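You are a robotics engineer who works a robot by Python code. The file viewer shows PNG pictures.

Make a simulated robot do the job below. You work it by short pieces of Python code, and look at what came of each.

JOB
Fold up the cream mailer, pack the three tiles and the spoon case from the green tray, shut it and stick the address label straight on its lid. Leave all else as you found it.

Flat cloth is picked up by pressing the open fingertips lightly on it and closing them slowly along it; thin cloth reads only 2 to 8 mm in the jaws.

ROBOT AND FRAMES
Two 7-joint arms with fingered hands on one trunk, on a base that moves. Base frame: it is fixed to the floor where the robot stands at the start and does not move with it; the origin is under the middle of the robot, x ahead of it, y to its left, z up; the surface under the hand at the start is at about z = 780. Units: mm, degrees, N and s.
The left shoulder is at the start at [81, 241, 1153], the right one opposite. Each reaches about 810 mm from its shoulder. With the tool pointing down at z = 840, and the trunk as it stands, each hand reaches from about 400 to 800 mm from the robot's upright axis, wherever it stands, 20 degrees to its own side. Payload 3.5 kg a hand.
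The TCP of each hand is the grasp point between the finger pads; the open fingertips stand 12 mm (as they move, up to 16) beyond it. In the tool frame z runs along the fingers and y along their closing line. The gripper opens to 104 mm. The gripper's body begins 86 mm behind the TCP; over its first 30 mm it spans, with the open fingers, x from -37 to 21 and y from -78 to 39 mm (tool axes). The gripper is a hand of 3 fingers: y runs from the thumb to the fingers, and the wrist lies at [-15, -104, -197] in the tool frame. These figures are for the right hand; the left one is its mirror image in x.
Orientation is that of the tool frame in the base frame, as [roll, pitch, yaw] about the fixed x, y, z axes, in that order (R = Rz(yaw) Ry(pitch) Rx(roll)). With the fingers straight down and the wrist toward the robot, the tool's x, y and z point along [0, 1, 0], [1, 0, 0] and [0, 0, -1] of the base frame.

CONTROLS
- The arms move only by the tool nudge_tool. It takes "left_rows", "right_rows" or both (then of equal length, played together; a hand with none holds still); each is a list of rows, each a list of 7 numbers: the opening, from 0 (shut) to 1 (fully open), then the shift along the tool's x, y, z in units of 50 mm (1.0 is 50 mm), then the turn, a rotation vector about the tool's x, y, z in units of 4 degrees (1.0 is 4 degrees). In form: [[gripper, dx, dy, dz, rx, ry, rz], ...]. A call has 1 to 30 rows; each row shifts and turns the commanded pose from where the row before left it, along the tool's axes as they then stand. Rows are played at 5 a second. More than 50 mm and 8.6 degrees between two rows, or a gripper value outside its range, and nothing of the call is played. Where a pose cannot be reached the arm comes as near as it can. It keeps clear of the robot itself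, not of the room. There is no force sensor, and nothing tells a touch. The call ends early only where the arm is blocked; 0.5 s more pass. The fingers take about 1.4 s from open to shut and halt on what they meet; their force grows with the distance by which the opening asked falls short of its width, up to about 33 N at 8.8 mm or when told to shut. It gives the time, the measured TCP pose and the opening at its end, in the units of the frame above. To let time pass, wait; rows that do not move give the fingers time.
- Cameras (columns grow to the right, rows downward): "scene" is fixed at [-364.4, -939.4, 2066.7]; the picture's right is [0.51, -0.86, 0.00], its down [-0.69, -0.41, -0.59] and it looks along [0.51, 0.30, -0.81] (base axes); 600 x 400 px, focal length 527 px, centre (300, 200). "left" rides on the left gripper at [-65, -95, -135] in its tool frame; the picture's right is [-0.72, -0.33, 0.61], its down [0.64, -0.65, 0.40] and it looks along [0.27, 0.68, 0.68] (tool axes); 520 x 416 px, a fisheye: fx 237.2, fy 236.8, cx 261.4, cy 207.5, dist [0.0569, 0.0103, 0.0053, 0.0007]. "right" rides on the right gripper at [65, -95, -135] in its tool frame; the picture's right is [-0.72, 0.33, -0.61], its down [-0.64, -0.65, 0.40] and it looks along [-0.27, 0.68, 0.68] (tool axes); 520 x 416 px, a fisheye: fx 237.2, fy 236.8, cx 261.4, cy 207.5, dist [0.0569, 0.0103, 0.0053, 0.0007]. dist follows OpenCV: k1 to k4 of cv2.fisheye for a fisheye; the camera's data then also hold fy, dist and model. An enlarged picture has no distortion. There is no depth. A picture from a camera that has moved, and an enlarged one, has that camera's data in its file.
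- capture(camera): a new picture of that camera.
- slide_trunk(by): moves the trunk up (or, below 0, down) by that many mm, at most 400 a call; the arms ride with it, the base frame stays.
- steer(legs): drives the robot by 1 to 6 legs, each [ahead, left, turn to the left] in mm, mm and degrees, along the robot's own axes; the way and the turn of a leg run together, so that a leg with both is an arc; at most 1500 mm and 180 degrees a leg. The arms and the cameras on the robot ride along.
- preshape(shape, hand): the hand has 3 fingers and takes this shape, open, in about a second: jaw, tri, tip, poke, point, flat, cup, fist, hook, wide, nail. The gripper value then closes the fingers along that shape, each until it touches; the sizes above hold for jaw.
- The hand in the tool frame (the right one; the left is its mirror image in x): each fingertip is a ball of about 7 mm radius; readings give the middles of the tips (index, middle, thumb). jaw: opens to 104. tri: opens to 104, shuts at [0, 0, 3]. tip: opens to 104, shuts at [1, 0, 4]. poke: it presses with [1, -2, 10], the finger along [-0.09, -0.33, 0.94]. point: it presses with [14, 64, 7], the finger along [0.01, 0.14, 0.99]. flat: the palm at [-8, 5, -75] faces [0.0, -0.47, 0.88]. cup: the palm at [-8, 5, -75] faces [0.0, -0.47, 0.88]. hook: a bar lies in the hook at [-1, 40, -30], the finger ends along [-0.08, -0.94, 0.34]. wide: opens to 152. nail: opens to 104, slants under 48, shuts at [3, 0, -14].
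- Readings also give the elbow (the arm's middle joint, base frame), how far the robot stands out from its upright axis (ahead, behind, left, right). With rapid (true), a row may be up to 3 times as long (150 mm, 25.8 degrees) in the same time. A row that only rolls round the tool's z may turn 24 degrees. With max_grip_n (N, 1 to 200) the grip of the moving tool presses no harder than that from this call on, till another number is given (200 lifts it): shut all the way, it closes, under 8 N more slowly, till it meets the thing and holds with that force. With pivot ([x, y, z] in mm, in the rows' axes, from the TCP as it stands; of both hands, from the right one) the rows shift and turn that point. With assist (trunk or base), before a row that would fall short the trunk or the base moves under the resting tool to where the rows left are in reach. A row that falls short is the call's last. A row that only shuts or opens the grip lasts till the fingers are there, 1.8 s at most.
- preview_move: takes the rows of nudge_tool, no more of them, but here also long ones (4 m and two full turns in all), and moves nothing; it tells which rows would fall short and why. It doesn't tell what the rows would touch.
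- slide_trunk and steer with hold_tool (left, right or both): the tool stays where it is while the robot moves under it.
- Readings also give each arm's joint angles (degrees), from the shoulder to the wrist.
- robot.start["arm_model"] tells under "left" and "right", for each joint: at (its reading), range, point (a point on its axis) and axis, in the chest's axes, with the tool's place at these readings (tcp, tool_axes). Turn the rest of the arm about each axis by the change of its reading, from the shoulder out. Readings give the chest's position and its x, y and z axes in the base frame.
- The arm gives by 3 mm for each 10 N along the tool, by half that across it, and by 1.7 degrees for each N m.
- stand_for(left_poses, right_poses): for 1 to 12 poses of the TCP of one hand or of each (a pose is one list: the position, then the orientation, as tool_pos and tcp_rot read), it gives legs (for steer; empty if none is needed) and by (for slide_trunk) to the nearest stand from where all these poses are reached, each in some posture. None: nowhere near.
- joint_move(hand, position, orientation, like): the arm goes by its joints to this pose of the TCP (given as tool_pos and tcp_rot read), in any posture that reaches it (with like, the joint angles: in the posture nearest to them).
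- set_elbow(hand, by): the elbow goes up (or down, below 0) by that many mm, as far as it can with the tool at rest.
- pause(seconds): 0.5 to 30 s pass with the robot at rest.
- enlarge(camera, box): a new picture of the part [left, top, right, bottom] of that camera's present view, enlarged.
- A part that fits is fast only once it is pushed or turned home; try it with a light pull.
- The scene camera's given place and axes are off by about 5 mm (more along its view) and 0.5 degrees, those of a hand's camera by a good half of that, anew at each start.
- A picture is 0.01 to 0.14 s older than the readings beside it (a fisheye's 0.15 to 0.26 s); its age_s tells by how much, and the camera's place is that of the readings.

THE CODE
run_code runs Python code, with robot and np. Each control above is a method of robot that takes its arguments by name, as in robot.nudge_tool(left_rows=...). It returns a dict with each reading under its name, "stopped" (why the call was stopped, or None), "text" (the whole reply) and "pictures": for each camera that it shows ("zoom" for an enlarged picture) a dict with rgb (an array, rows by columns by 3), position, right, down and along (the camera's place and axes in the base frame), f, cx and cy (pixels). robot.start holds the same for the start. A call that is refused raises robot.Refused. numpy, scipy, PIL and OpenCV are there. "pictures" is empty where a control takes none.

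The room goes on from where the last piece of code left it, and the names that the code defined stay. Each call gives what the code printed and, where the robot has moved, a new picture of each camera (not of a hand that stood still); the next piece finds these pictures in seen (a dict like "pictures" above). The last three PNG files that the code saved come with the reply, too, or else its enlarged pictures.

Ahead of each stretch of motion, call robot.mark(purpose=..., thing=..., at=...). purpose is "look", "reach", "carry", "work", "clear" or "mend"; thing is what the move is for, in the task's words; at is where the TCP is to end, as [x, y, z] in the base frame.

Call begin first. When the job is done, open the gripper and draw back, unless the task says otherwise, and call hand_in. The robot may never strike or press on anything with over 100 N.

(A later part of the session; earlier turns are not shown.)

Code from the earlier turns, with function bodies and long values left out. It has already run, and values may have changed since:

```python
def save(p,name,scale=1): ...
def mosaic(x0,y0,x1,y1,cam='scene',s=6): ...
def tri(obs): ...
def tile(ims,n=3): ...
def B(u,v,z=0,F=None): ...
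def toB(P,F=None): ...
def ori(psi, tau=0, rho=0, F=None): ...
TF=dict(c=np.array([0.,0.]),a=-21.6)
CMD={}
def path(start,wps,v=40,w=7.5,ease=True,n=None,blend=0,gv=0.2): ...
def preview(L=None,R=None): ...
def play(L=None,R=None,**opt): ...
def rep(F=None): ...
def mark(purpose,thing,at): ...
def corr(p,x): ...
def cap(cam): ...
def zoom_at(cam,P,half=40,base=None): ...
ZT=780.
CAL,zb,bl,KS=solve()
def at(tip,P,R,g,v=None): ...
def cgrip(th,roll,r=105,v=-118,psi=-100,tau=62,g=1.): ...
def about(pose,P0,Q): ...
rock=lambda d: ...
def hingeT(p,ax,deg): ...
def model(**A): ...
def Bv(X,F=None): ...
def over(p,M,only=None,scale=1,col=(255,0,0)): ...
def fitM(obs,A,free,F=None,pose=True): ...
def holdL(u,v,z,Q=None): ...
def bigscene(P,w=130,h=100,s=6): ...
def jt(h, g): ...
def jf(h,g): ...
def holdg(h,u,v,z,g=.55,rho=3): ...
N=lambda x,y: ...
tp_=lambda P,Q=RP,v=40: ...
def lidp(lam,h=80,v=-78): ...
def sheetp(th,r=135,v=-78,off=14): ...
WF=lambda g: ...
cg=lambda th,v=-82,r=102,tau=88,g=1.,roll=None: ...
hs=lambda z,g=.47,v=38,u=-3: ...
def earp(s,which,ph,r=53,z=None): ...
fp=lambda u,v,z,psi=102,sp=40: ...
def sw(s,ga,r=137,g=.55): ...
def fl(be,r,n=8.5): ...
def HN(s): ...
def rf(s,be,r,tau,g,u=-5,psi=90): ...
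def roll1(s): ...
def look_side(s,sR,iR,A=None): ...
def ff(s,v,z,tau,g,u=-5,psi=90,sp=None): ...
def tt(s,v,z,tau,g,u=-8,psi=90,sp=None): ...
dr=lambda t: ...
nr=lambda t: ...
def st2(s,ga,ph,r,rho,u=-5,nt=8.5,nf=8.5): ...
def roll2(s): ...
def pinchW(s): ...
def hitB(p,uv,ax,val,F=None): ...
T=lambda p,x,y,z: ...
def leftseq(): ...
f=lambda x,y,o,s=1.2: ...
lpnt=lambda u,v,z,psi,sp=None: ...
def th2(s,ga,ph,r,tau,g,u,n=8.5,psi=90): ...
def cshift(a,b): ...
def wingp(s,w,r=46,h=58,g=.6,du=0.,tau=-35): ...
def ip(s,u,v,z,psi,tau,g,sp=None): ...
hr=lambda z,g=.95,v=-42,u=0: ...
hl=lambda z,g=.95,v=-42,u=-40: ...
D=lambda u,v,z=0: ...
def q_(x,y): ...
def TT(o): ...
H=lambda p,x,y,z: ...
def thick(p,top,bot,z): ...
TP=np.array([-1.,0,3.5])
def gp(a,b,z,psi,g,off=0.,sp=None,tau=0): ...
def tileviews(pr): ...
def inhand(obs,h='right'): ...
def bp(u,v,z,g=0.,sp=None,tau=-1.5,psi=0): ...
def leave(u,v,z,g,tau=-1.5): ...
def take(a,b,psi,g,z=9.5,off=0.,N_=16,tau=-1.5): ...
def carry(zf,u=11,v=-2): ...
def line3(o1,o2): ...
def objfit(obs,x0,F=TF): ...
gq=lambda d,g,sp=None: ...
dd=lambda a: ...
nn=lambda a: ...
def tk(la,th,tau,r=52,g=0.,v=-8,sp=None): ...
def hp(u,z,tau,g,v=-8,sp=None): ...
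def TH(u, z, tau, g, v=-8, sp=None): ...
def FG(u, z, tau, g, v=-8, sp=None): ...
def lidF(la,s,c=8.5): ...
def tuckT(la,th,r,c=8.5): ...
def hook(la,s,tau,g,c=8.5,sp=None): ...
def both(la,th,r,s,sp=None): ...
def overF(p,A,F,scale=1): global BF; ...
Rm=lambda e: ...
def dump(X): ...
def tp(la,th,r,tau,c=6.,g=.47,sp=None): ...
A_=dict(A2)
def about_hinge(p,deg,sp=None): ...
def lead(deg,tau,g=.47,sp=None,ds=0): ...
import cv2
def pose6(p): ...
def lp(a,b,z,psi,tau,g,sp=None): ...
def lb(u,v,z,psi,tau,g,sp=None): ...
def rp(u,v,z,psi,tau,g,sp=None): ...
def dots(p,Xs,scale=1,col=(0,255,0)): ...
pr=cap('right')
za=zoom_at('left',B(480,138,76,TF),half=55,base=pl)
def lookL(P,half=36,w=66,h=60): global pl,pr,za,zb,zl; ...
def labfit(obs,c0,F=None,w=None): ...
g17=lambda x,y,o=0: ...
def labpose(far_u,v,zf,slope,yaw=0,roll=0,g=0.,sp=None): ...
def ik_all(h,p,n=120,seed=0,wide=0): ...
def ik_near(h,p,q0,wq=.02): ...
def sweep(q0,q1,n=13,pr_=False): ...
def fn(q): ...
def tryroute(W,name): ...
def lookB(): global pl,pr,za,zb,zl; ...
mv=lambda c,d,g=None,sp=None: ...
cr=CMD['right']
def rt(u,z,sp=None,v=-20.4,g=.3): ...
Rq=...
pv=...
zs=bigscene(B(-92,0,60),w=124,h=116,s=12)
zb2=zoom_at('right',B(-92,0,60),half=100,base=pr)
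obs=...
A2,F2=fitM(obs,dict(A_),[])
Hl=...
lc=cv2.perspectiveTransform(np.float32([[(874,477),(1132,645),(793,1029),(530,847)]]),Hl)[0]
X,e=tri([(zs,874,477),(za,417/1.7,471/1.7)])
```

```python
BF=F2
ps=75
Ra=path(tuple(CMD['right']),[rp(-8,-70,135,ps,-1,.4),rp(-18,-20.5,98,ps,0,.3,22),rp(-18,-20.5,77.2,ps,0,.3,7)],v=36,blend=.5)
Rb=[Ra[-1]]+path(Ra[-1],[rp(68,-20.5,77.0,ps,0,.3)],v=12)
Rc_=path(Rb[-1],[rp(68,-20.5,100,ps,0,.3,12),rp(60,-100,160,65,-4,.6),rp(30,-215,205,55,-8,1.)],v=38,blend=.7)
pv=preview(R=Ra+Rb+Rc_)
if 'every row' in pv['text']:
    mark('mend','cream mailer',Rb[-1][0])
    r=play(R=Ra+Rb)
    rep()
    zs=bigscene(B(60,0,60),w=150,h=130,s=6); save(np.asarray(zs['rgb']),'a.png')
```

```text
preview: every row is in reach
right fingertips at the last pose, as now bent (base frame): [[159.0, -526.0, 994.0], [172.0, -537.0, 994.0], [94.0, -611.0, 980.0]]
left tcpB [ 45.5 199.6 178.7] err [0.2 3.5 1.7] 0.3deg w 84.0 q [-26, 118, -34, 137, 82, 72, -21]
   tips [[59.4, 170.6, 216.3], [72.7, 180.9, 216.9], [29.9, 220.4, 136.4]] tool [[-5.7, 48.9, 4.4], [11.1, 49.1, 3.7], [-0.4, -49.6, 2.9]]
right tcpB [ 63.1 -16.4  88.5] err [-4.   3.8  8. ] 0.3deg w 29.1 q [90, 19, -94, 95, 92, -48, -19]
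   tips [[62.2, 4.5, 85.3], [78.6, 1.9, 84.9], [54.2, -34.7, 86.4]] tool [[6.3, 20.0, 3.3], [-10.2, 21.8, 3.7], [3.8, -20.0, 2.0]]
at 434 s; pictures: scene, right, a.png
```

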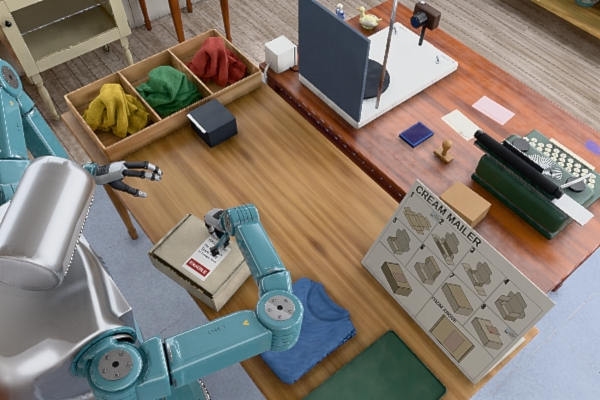

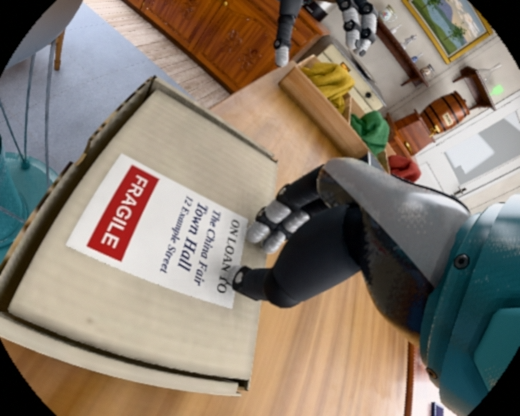

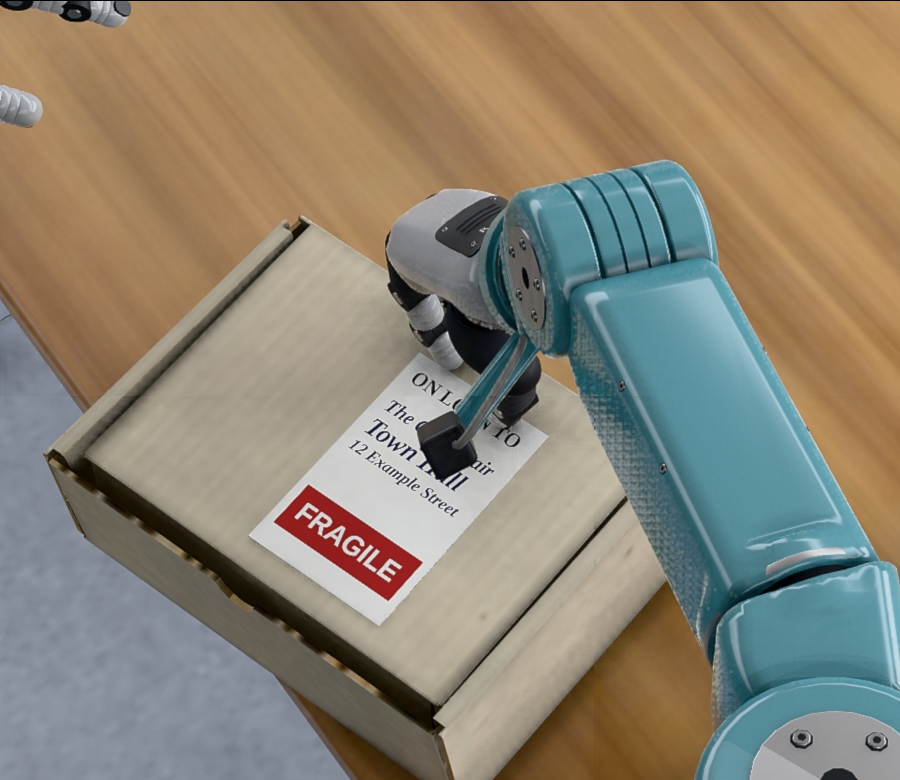

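```python
Rb=path(tuple(CMD['right']),[rp(50,-19,77.0,ps,0,.3)],v=5)
mark('mend','mailer lid',Rb[-1][0])
r=play(R=Rb)
rep()
zs=bigscene(B(10,0,60),w=124,h=116,s=12); save(np.asarray(zs['rgb']),'a.png')
```

```text
left tcpB [ 44.9 200.8 178.2] err [-0.3  4.7  1.2] 0.3deg w 84.0 q [-26, 118, -34, 137, 82, 72, -21]
   tips [[58.9, 171.8, 215.7], [72.2, 182.1, 216.4], [29.4, 221.7, 135.9]] tool [[-5.7, 48.9, 4.4], [11.1, 49.1, 3.7], [-0.4, -49.6, 2.9]]
right tcpB [ 52.7 -18.   89.4] err [3.6 0.7 8.9] 1.2deg w 31.2 q [92, 21, -96, 99, 89, -46, -14]
   tips [[53.5, 4.4, 85.5], [69.4, 1.4, 85.6], [47.3, -38.6, 85.7]] tool [[5.4, 21.8, 4.0], [-10.7, 23.2, 4.1], [-0.4, -21.3, 3.6]]
at 436 s; pictures: scene, right, a.png
```

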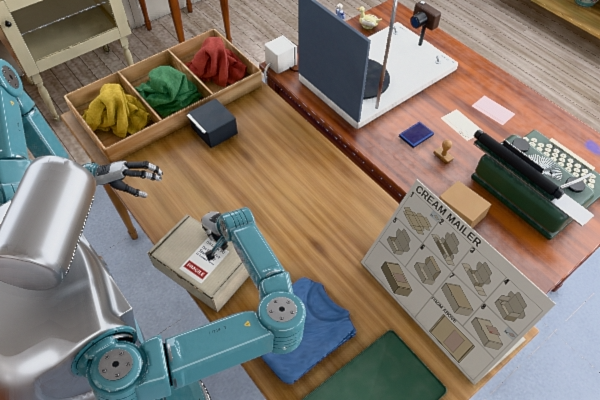

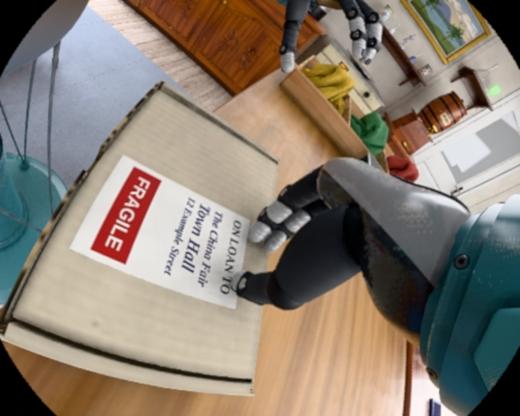

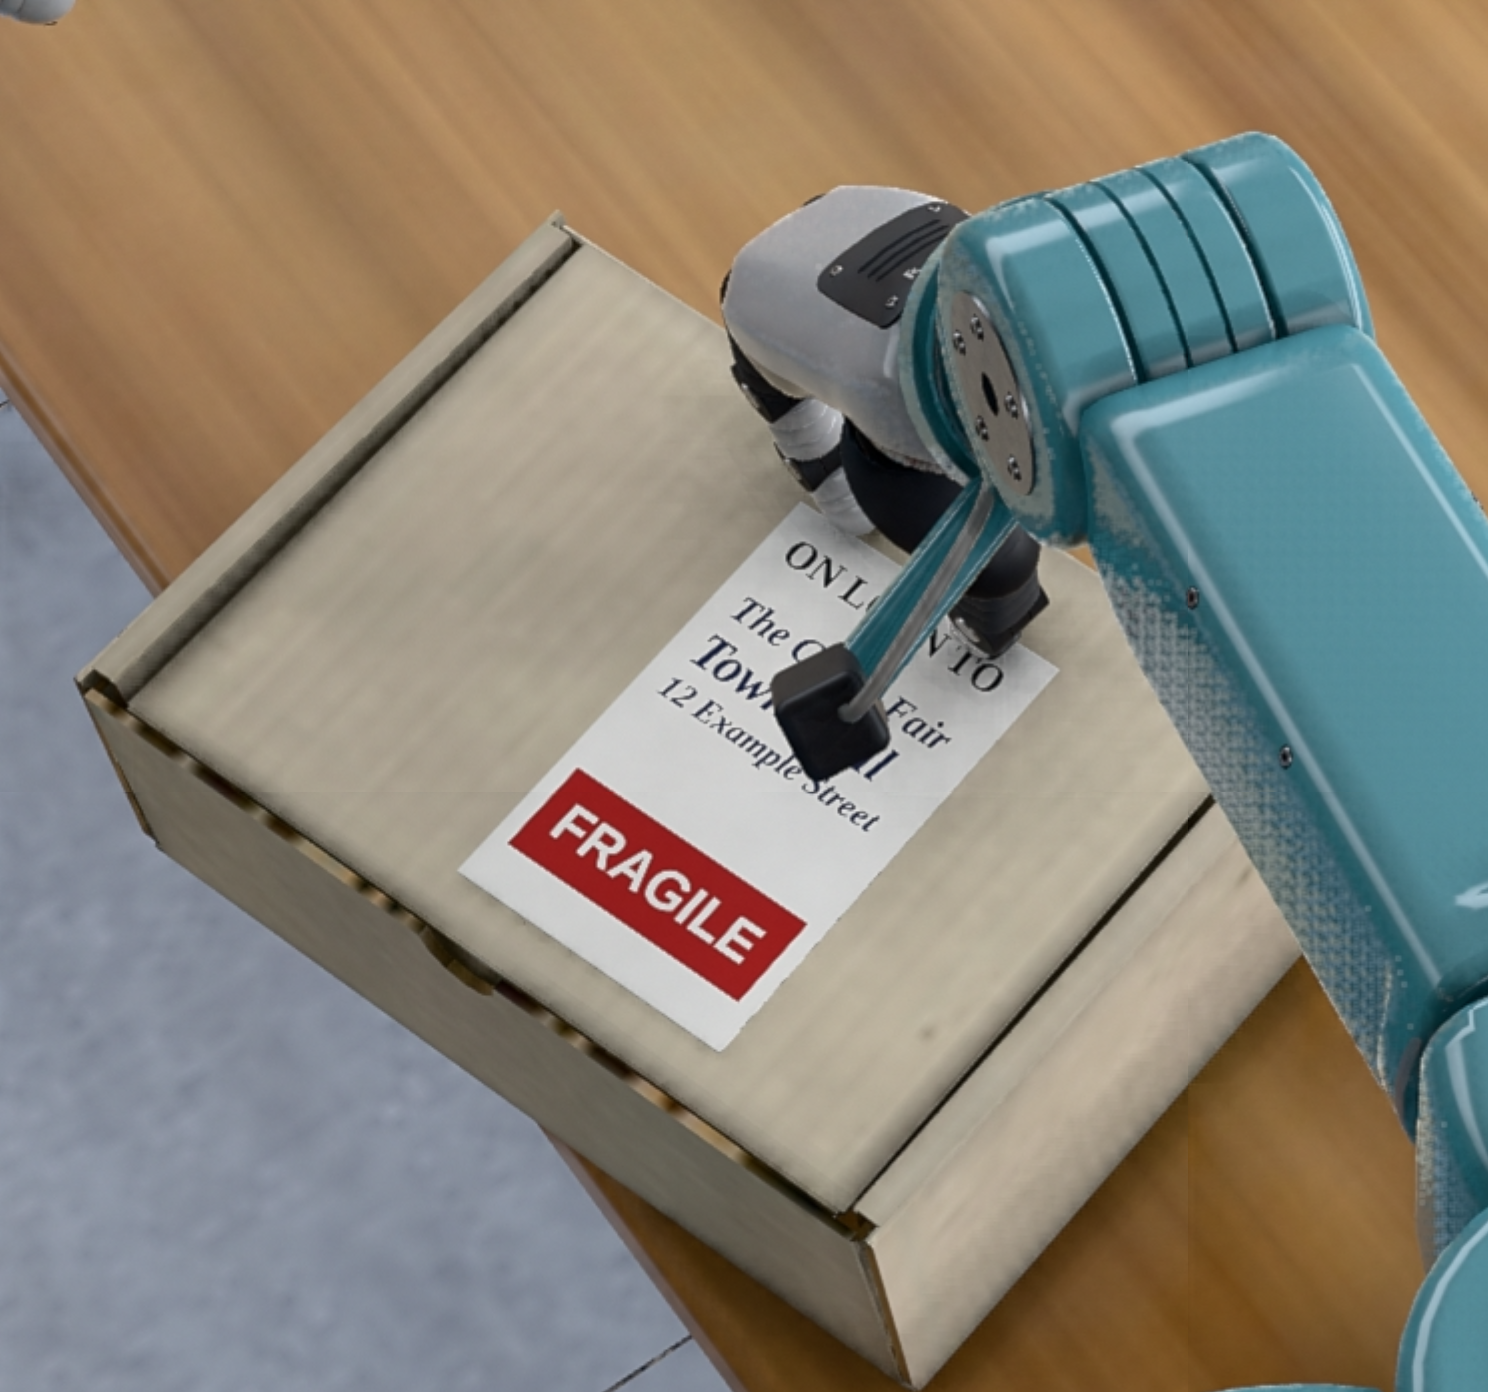

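```python
def pp_(u,v,z,psi=98,rho=-10,g=.6,sp=None): return at(TP,B(u,v,z),ori(psi,0,rho),g,sp)
Ra=path(tuple(CMD['right']),[rp(50,-19,100,ps,0,.3,12),pp_(-40,-8,118,90,-5,.5),pp_(-104,0,105),pp_(-104,0,40,sp=26),pp_(-96,0,30,sp=12)],v=36,blend=.5)
Rb=path(Ra[-1],[pp_(-11,0,30)],v=13)
Rc_=path(Rb[-1],[pp_(-26,0,36,sp=12),pp_(-32,-10,120,sp=34),rp(-10,-120,175,80,-3,.8),rp(10,-225,210,60,-8,1.)],v=40,blend=.6)
for p in Ra[-8:]+Rb[-1:]+Rc_: print(toB(p[0]).round(0),[toB(p[0]+p[1]@np.array(t)).round(0).tolist() for t in ((-11,7.5+51*p[2],4),(0,-8-51.5*p[2],3))],toB(p[0]+p[1]@np.array([-15,-104,-197]),TF).round(0))
pv=preview(R=Ra+Rb); print(len(Ra),len(Rb),len(Rc_))
if 'every row' in pv['text']:
    mark('mend','cream mailer',Rb[-1][0])
    r=play(R=Ra+Rb)
    rep()
    zs=bigscene(B(60,0,60),w=150,h=130,s=6); save(np.asarray(zs['rgb']),'a.png')
```

```text
[-24. -10. 118.] [[-12.0, 20.0, 115.0], [-26.0, -42.0, 115.0]] [ 248. -403.  315.]
[-57.  -6. 118.] [[-47.0, 29.0, 115.0], [-56.0, -41.0, 115.0]] [ 217. -408.  315.]
[-90.  -2. 111.] [[-82.0, 36.0, 109.0], [-85.0, -40.0, 108.0]] [ 183. -414.  308.]
[-106.   -0.   95.] [[-99.0, 39.0, 93.0], [-100.0, -39.0, 92.0]] [ 167. -417.  292.]
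[-106.   -0.   71.] [[-99.0, 39.0, 69.0], [-100.0, -39.0, 68.0]] [ 167. -417.  268.]
[-105.   -0.   48.] [[-99.0, 39.0, 46.0], [-99.0, -39.0, 45.0]] [ 168. -417.  245.]
[-101.   -0.   37.] [[-95.0, 39.0, 35.0], [-95.0, -39.0, 34.0]] [ 172. -416.  234.]
[-98.  -0.  33.] [[-91.0, 39.0, 31.0], [-92.0, -39.0, 30.0]] [ 175. -415.  230.]
[-13.  -0.  33.] [[-6.0, 39.0, 31.0], [-7.0, -39.0, 30.0]] [ 257. -392.  230.]
[-17.  -0.  35.] [[-11.0, 39.0, 33.0], [-11.0, -39.0, 32.0]] [ 252. -393.  232.]
[-25.  -1.  41.] [[-19.0, 39.0, 39.0], [-19.0, -39.0, 38.0]] [ 245. -395.  238.]
[-29.  -3.  65.] [[-23.0, 36.0, 63.0], [-23.0, -42.0, 62.0]] [ 241. -399.  261.]
[-32.  -7.  96.] [[-26.0, 32.0, 94.0], [-26.0, -45.0, 93.0]] [ 240. -403.  293.]
[-32. -18. 124.] [[-25.0, 22.0, 122.0], [-26.0, -57.0, 120.0]] [ 243. -414.  320.]
[-26. -47. 142.] [[-16.0, -5.0, 140.0], [-24.0, -89.0, 138.0]] [ 258. -443.  337.]
[-19. -80. 158.] [[-6.0, -36.0, 157.0], [-22.0, -125.0, 153.0]] [ 274. -475.  351.]
[ -13. -112.  174.] [[6.0, -67.0, 173.0], [-20.0, -160.0, 169.0]] [ 290. -508.  366.]
[  -6. -146.  187.] [[18.0, -100.0, 187.0], [-19.0, -196.0, 180.0]] [ 296. -545.  376.]
[   1. -181.  199.] [[31.0, -134.0, 200.0], [-20.0, -232.0, 190.0]] [ 297. -583.  384.]
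[   6. -209.  208.] [[42.0, -164.0, 212.0], [-20.0, -260.0, 198.0]] [ 298. -613.  391.]
[   9. -225.  213.] [[48.0, -180.0, 218.0], [-20.0, -276.0, 202.0]] [ 298. -629.  394.]
preview: every row is in reach
right fingertips at the last pose, as now bent (base frame): [[104.0, -331.0, 810.0], [119.0, -330.0, 813.0], [111.0, -375.0, 812.0]]
12 9 12
left tcpB [ 44.9 200.8 178.2] err [-0.3  4.7  1.2] 0.3deg w 84.0 q [-26, 118, -34, 137, 82, 72, -21]
   tips [[58.9, 171.8, 215.7], [72.2, 182.1, 216.4], [29.4, 221.7, 135.9]] tool [[-5.7, 48.9, 4.4], [11.1, 49.1, 3.7], [-0.4, -49.6, 2.9]]
right tcpB [-13.1   0.5  35.1] err [-0.5  0.8  1.8] 0.4deg w 61.8 q [89, 21, -105, 108, 84, -38, -32]
   tips [[-23.2, 36.8, 29.7], [-5.8, 40.3, 34.0], [-5.9, -40.0, 31.8]] tool [[6.1, 37.3, 4.5], [-12.1, 38.4, 3.3], [-1.1, -41.1, 3.5]]
at 440 s; pictures: scene, right, a.png
```

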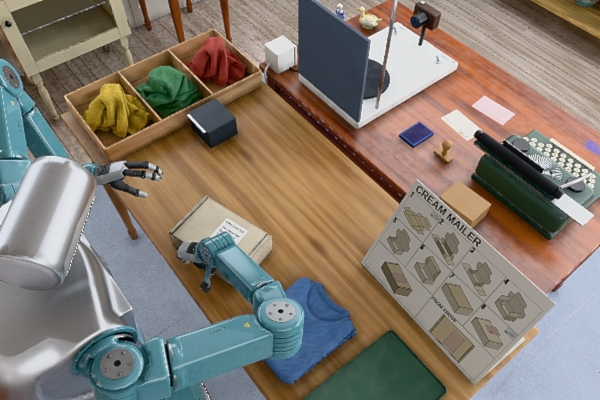

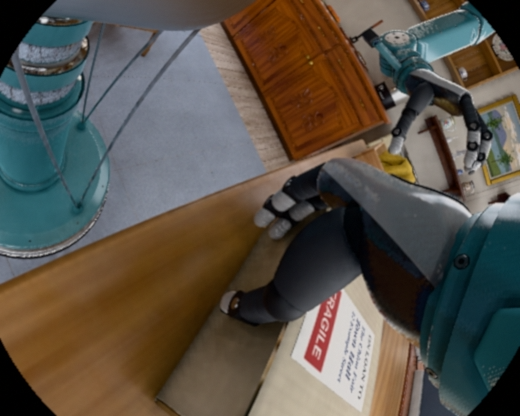

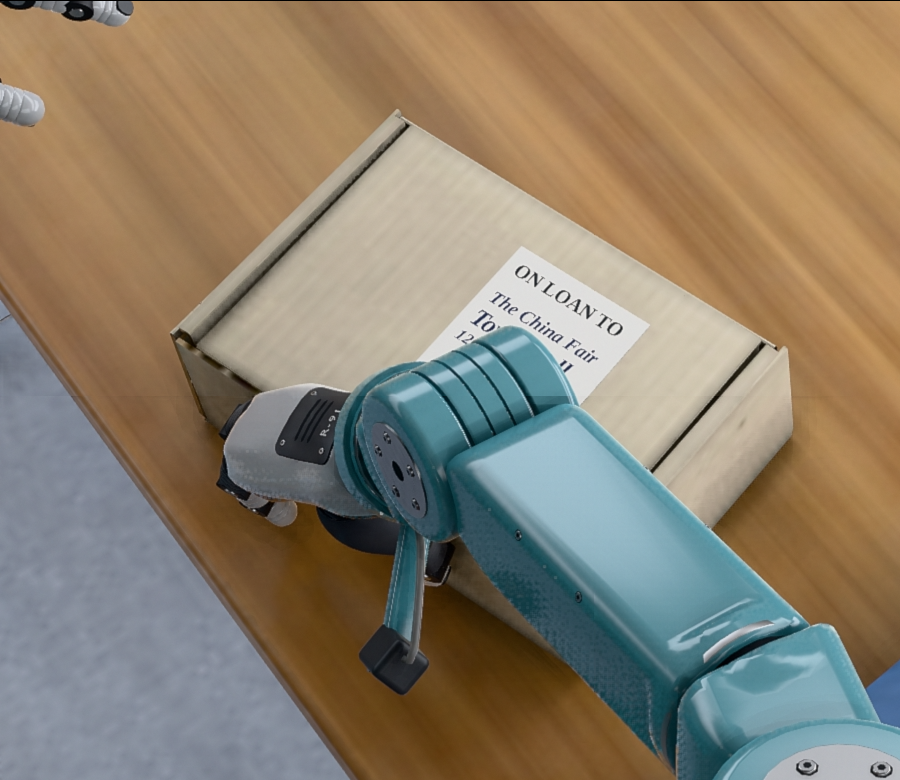

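```python
cl=CMD['left']
Lq=path(tuple(cl),[(cl[0],cl[1],1.0)],n=3,ease=False)
pv=preview(L=Lq,R=Rc_)
if 'every row' in pv['text']:
    mark('clear','cream mailer',Rc_[-1][0])
    r=play(L=Lq,R=Rc_)
    rep(TF)
    pl=cap('left');pr=cap('right')
    zs=bigscene(B(80,0,55),w=124,h=110,s=12); save(np.asarray(zs['rgb']),'a.png')
    za=zoom_at('left',B(80,0,50),half=85,base=pl); zb=zoom_at('right',B(80,0,50),half=100,base=pr)
    save(tile([over(za,{},scale=1.7),over(zb,{},scale=1.7)],2),'b.png')
    s0_=robot.start['pictures']['scene']['rgb']; s1_=cap('scene')['rgb']
    save(tile([over(dict(rgb=s0_),{},scale=1.55),over(dict(rgb=s1_),{},scale=1.55)],2),'c.png')
```

```text
preview: every row is in reach
left fingertips at the last pose, as now bent (base frame): [[196.0, -193.0, 996.0], [211.0, -184.0, 996.0], [172.0, -140.0, 916.0]]
right fingertips at the last pose, as now bent (base frame): [[125.0, -544.0, 997.0], [140.0, -555.0, 997.0], [86.0, -611.0, 987.0]]
left tcpB [231.  -79.5 178.1] err [-1.5  4.5  1.1] 0.4deg w 98.7 q [-25, 119, -35, 138, 82, 73, -21]
   tips [[255.3, -107.1, 222.8], [267.4, -92.1, 224.5], [205.2, -59.2, 128.4]] tool [[-6.9, 57.3, 3.7], [12.4, 58.9, 3.3], [0.2, -59.6, 1.7]]
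right tcpB [ 312.2 -500.2  215.6] err [-2.7 -1.7  2.1] 0.3deg w 102.8 q [104, 64, -90, 117, 113, -51, -28]
   tips [[320.0, -446.7, 219.1], [337.1, -446.8, 219.5], [298.0, -557.7, 204.9]] tool [[5.4, 53.8, 3.9], [-11.2, 57.9, 4.1], [-0.2, -60.1, 2.5]]
at 444 s; pictures: scene, right, left, a.png, b.png, c.png
```

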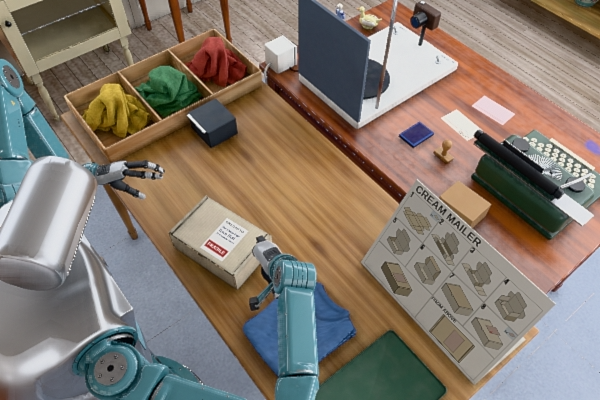

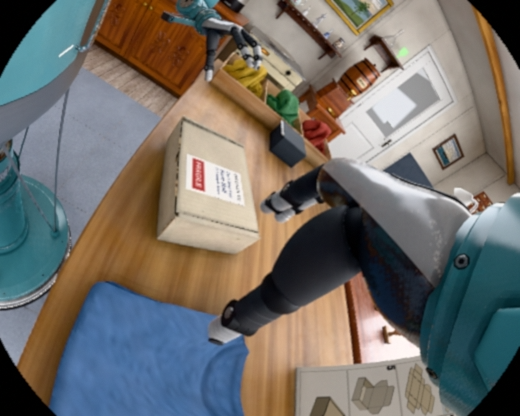

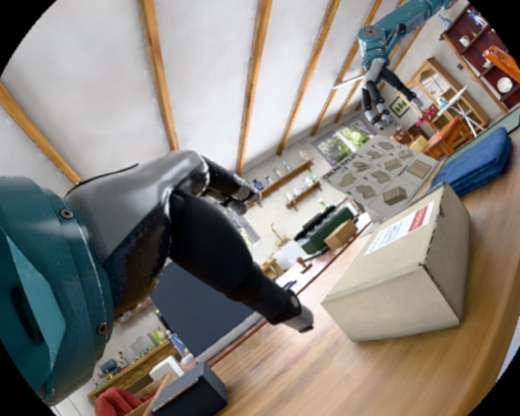

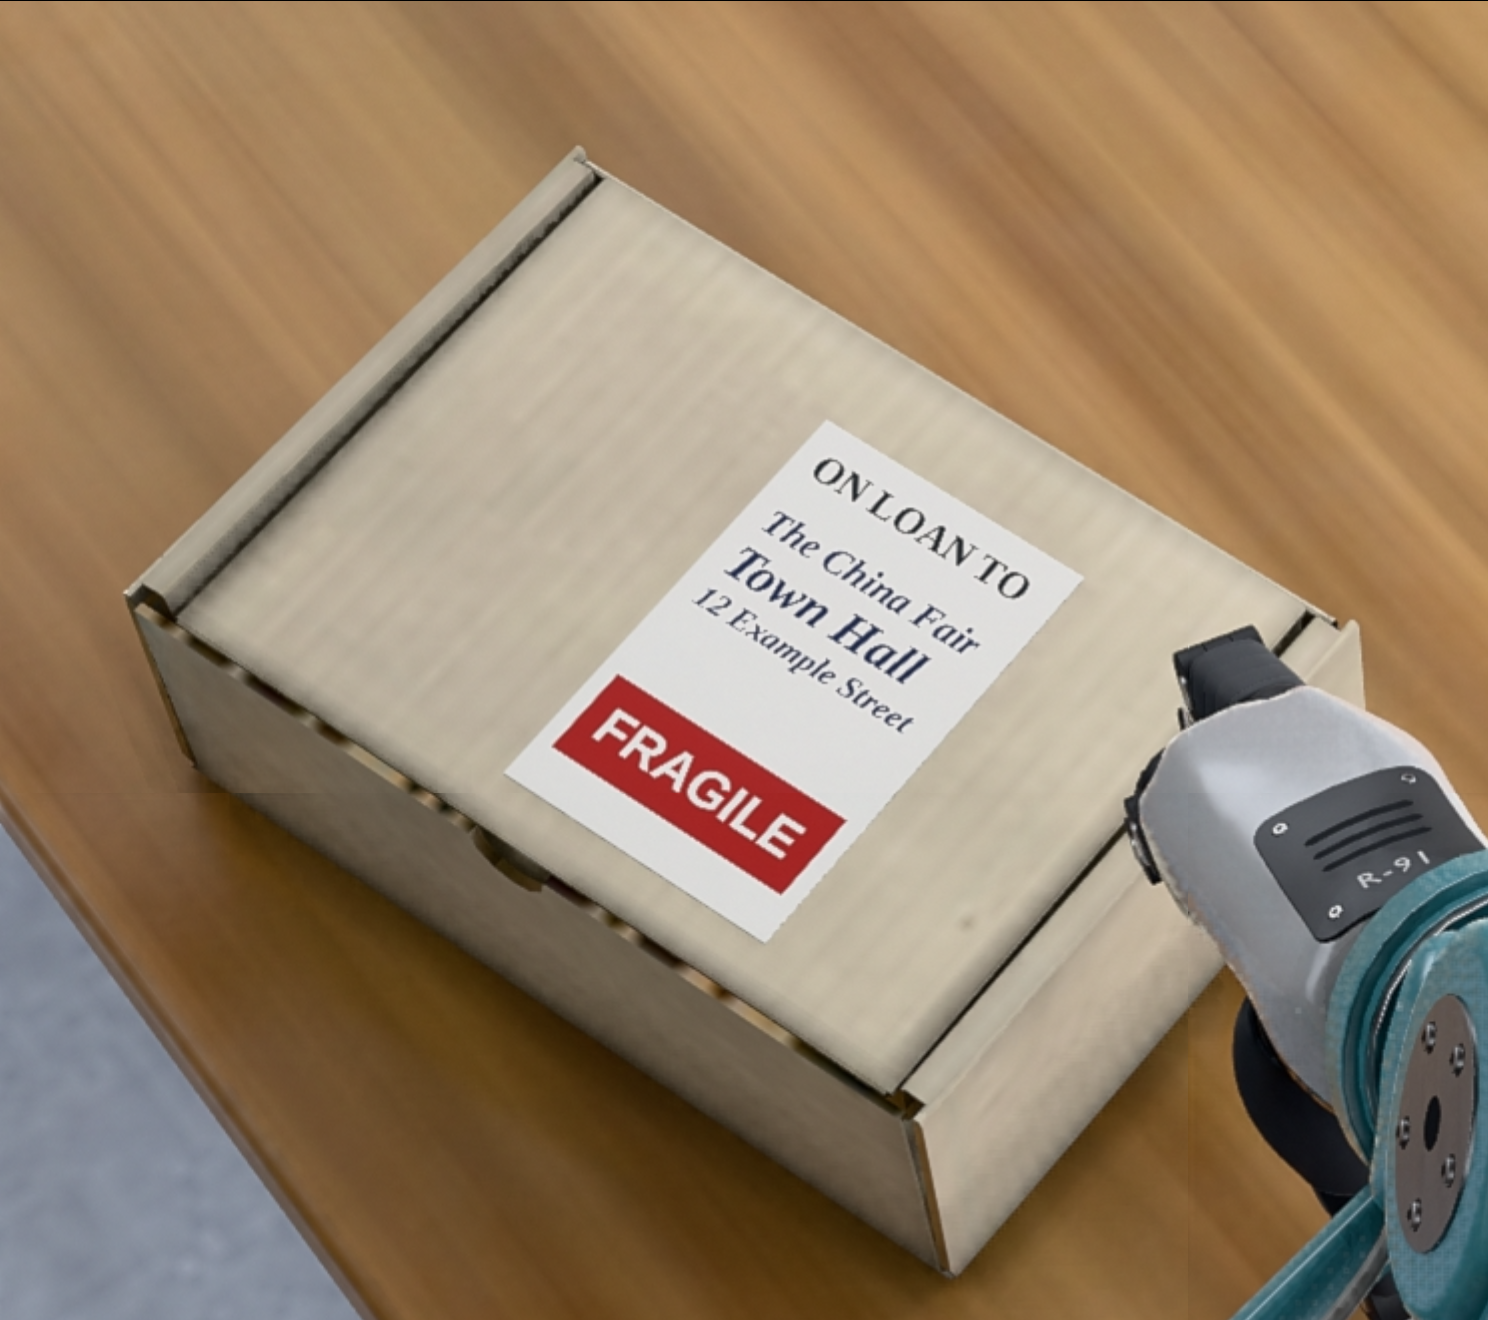

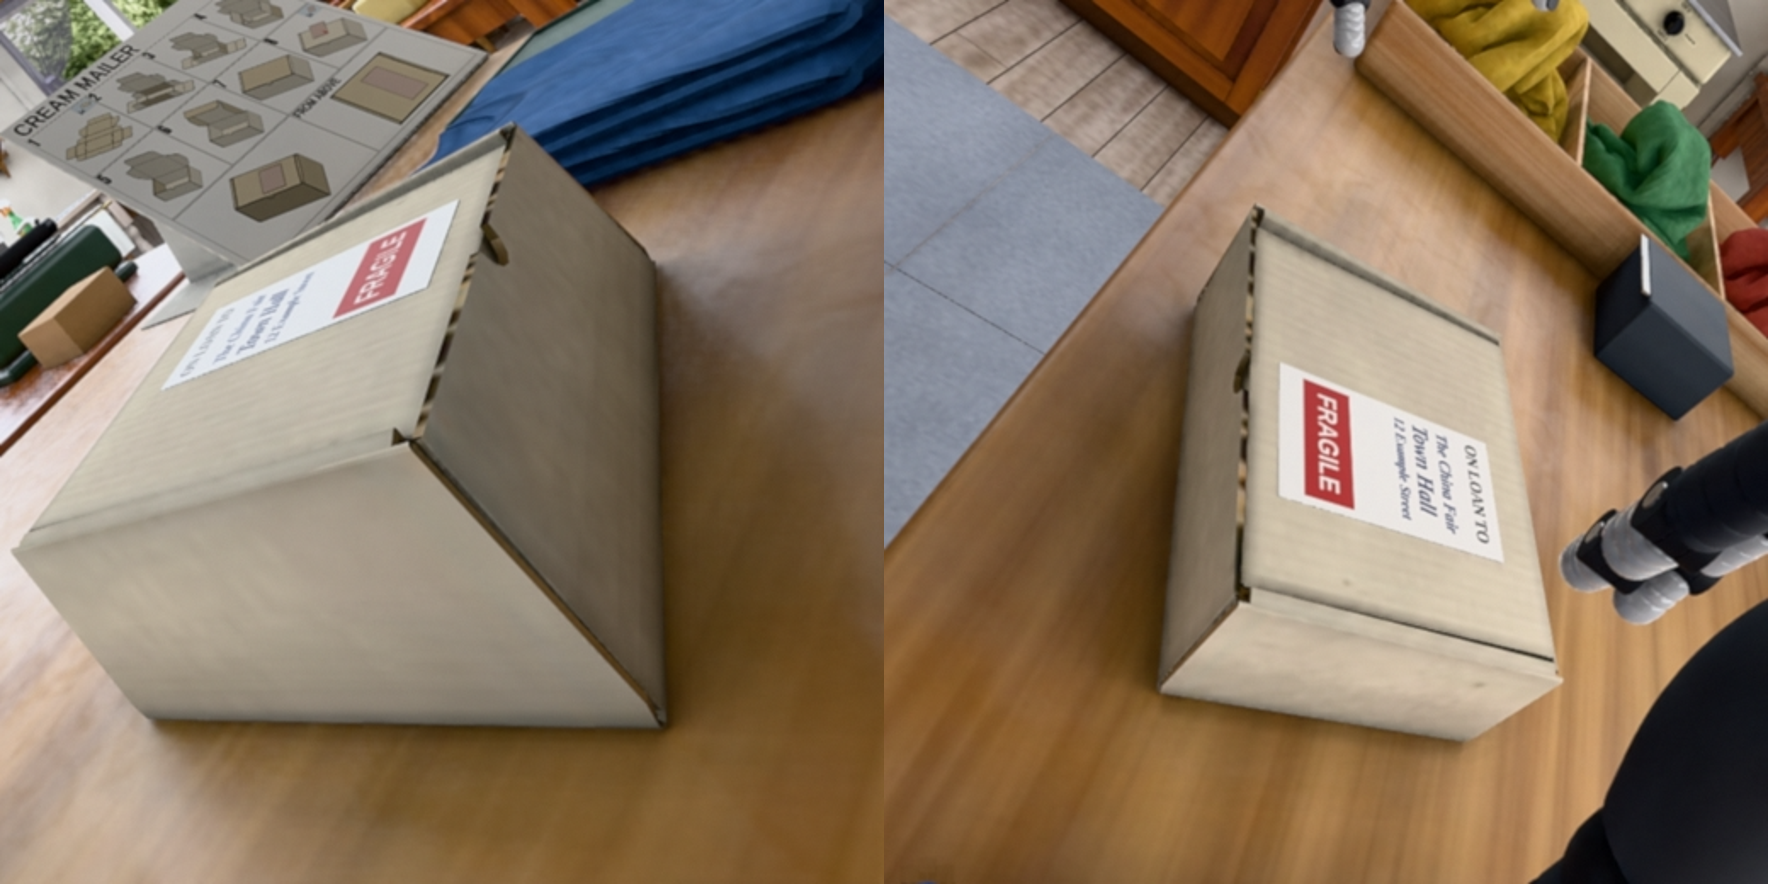

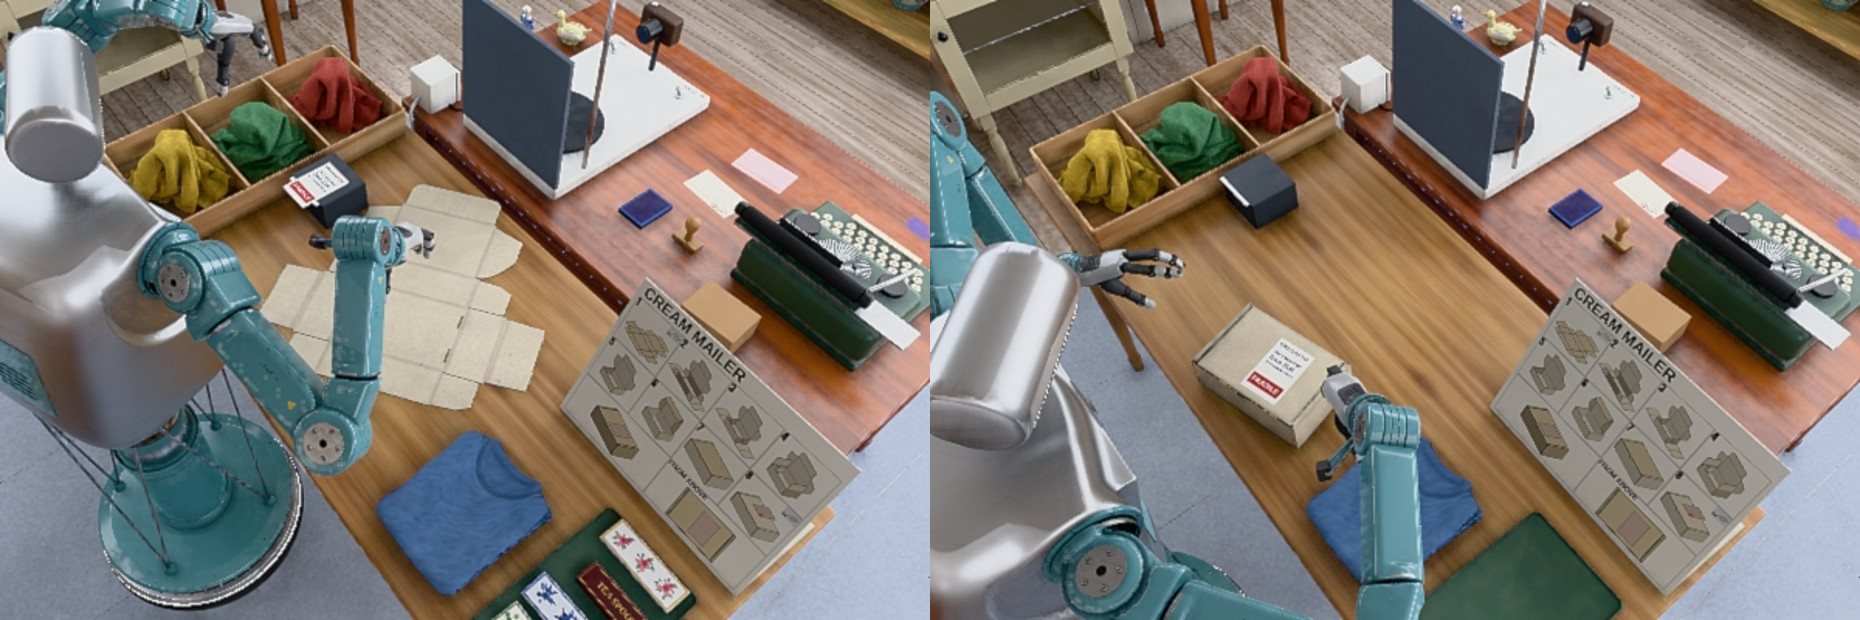

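```python
zk=corr(mosaic(462,296,530,360,s=12),CAL[0]); save(np.asarray(zk['rgb']),'a.png')
Hl=cv2.getPerspectiveTransform(np.float32([(177,621),(602,180),(1306,613),(890,1091)]),np.float32([(-74.5,105.2),(74.5,105.2),(74.5,-105.2),(-74.5,-105.2)]))
lc=cv2.perspectiveTransform(np.float32([[(826,420),(1084,578),(766,942),(504,772)]]),Hl)[0];print(lc.round(1),lc.mean(0))
print('label yaw',np.degrees(np.arctan2(*(lc[0]-lc[3])[::-1])),np.degrees(np.arctan2(*(lc[1]-lc[2])[::-1])))
z5=zoom_at('left',B(20,-15,76),half=22,base=pl); z6=zoom_at('right',B(20,-50,76),half=22,base=pr)
save(tile([np.asarray(z5['rgb']),np.asarray(z6['rgb'])],2),'b.png')
```

```text
[[ 52.5  18.1]
 [ 53.  -57.9]
 [-61.5 -59.1]
 [-61.8  17.4]] [ -4.472294 -20.360882]
label yaw 0.3397474 0.58915627
at 444 s; pictures: a.png, b.png
```

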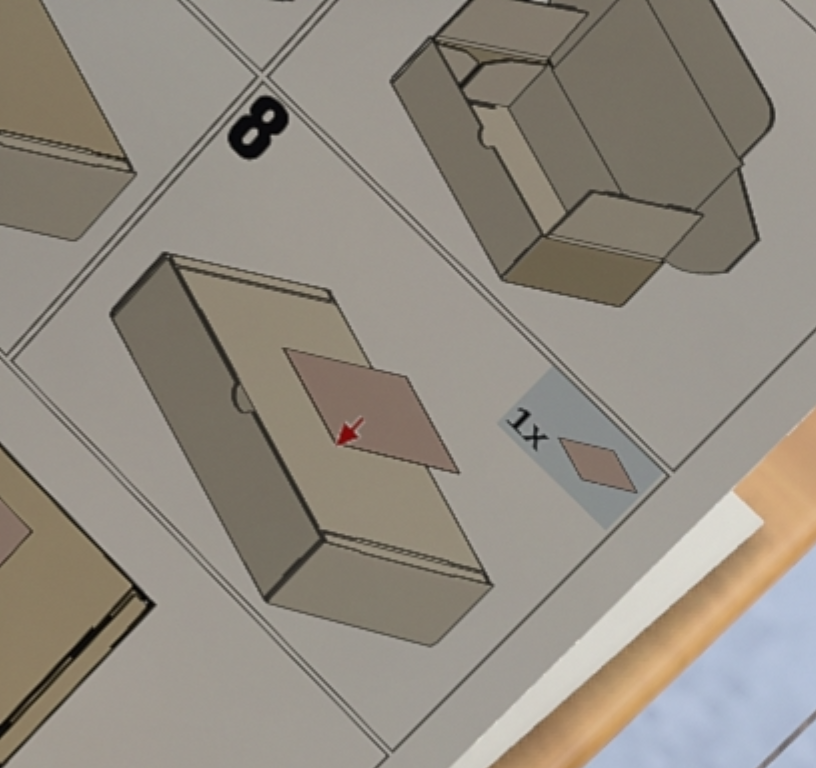

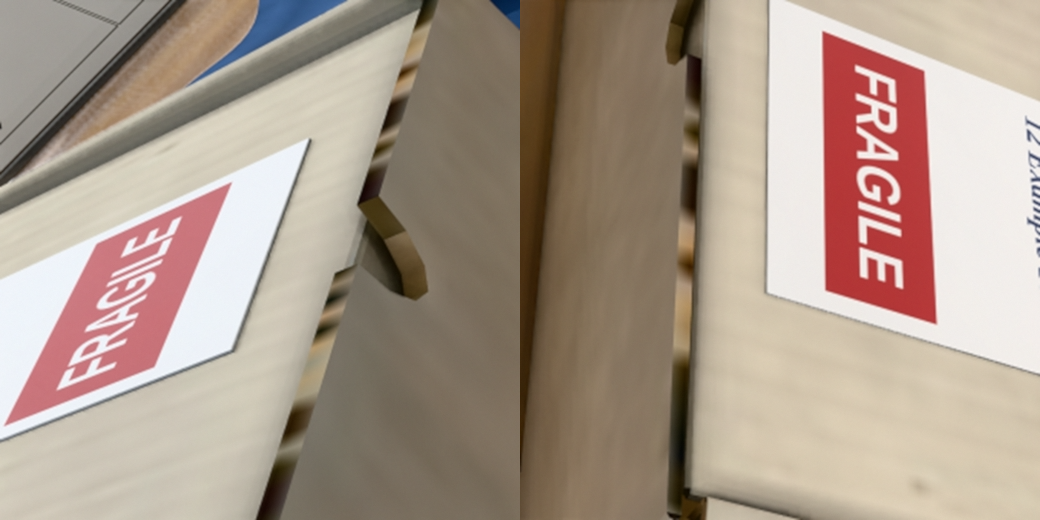

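Request:
hand_in()

```text
Handed in.
```

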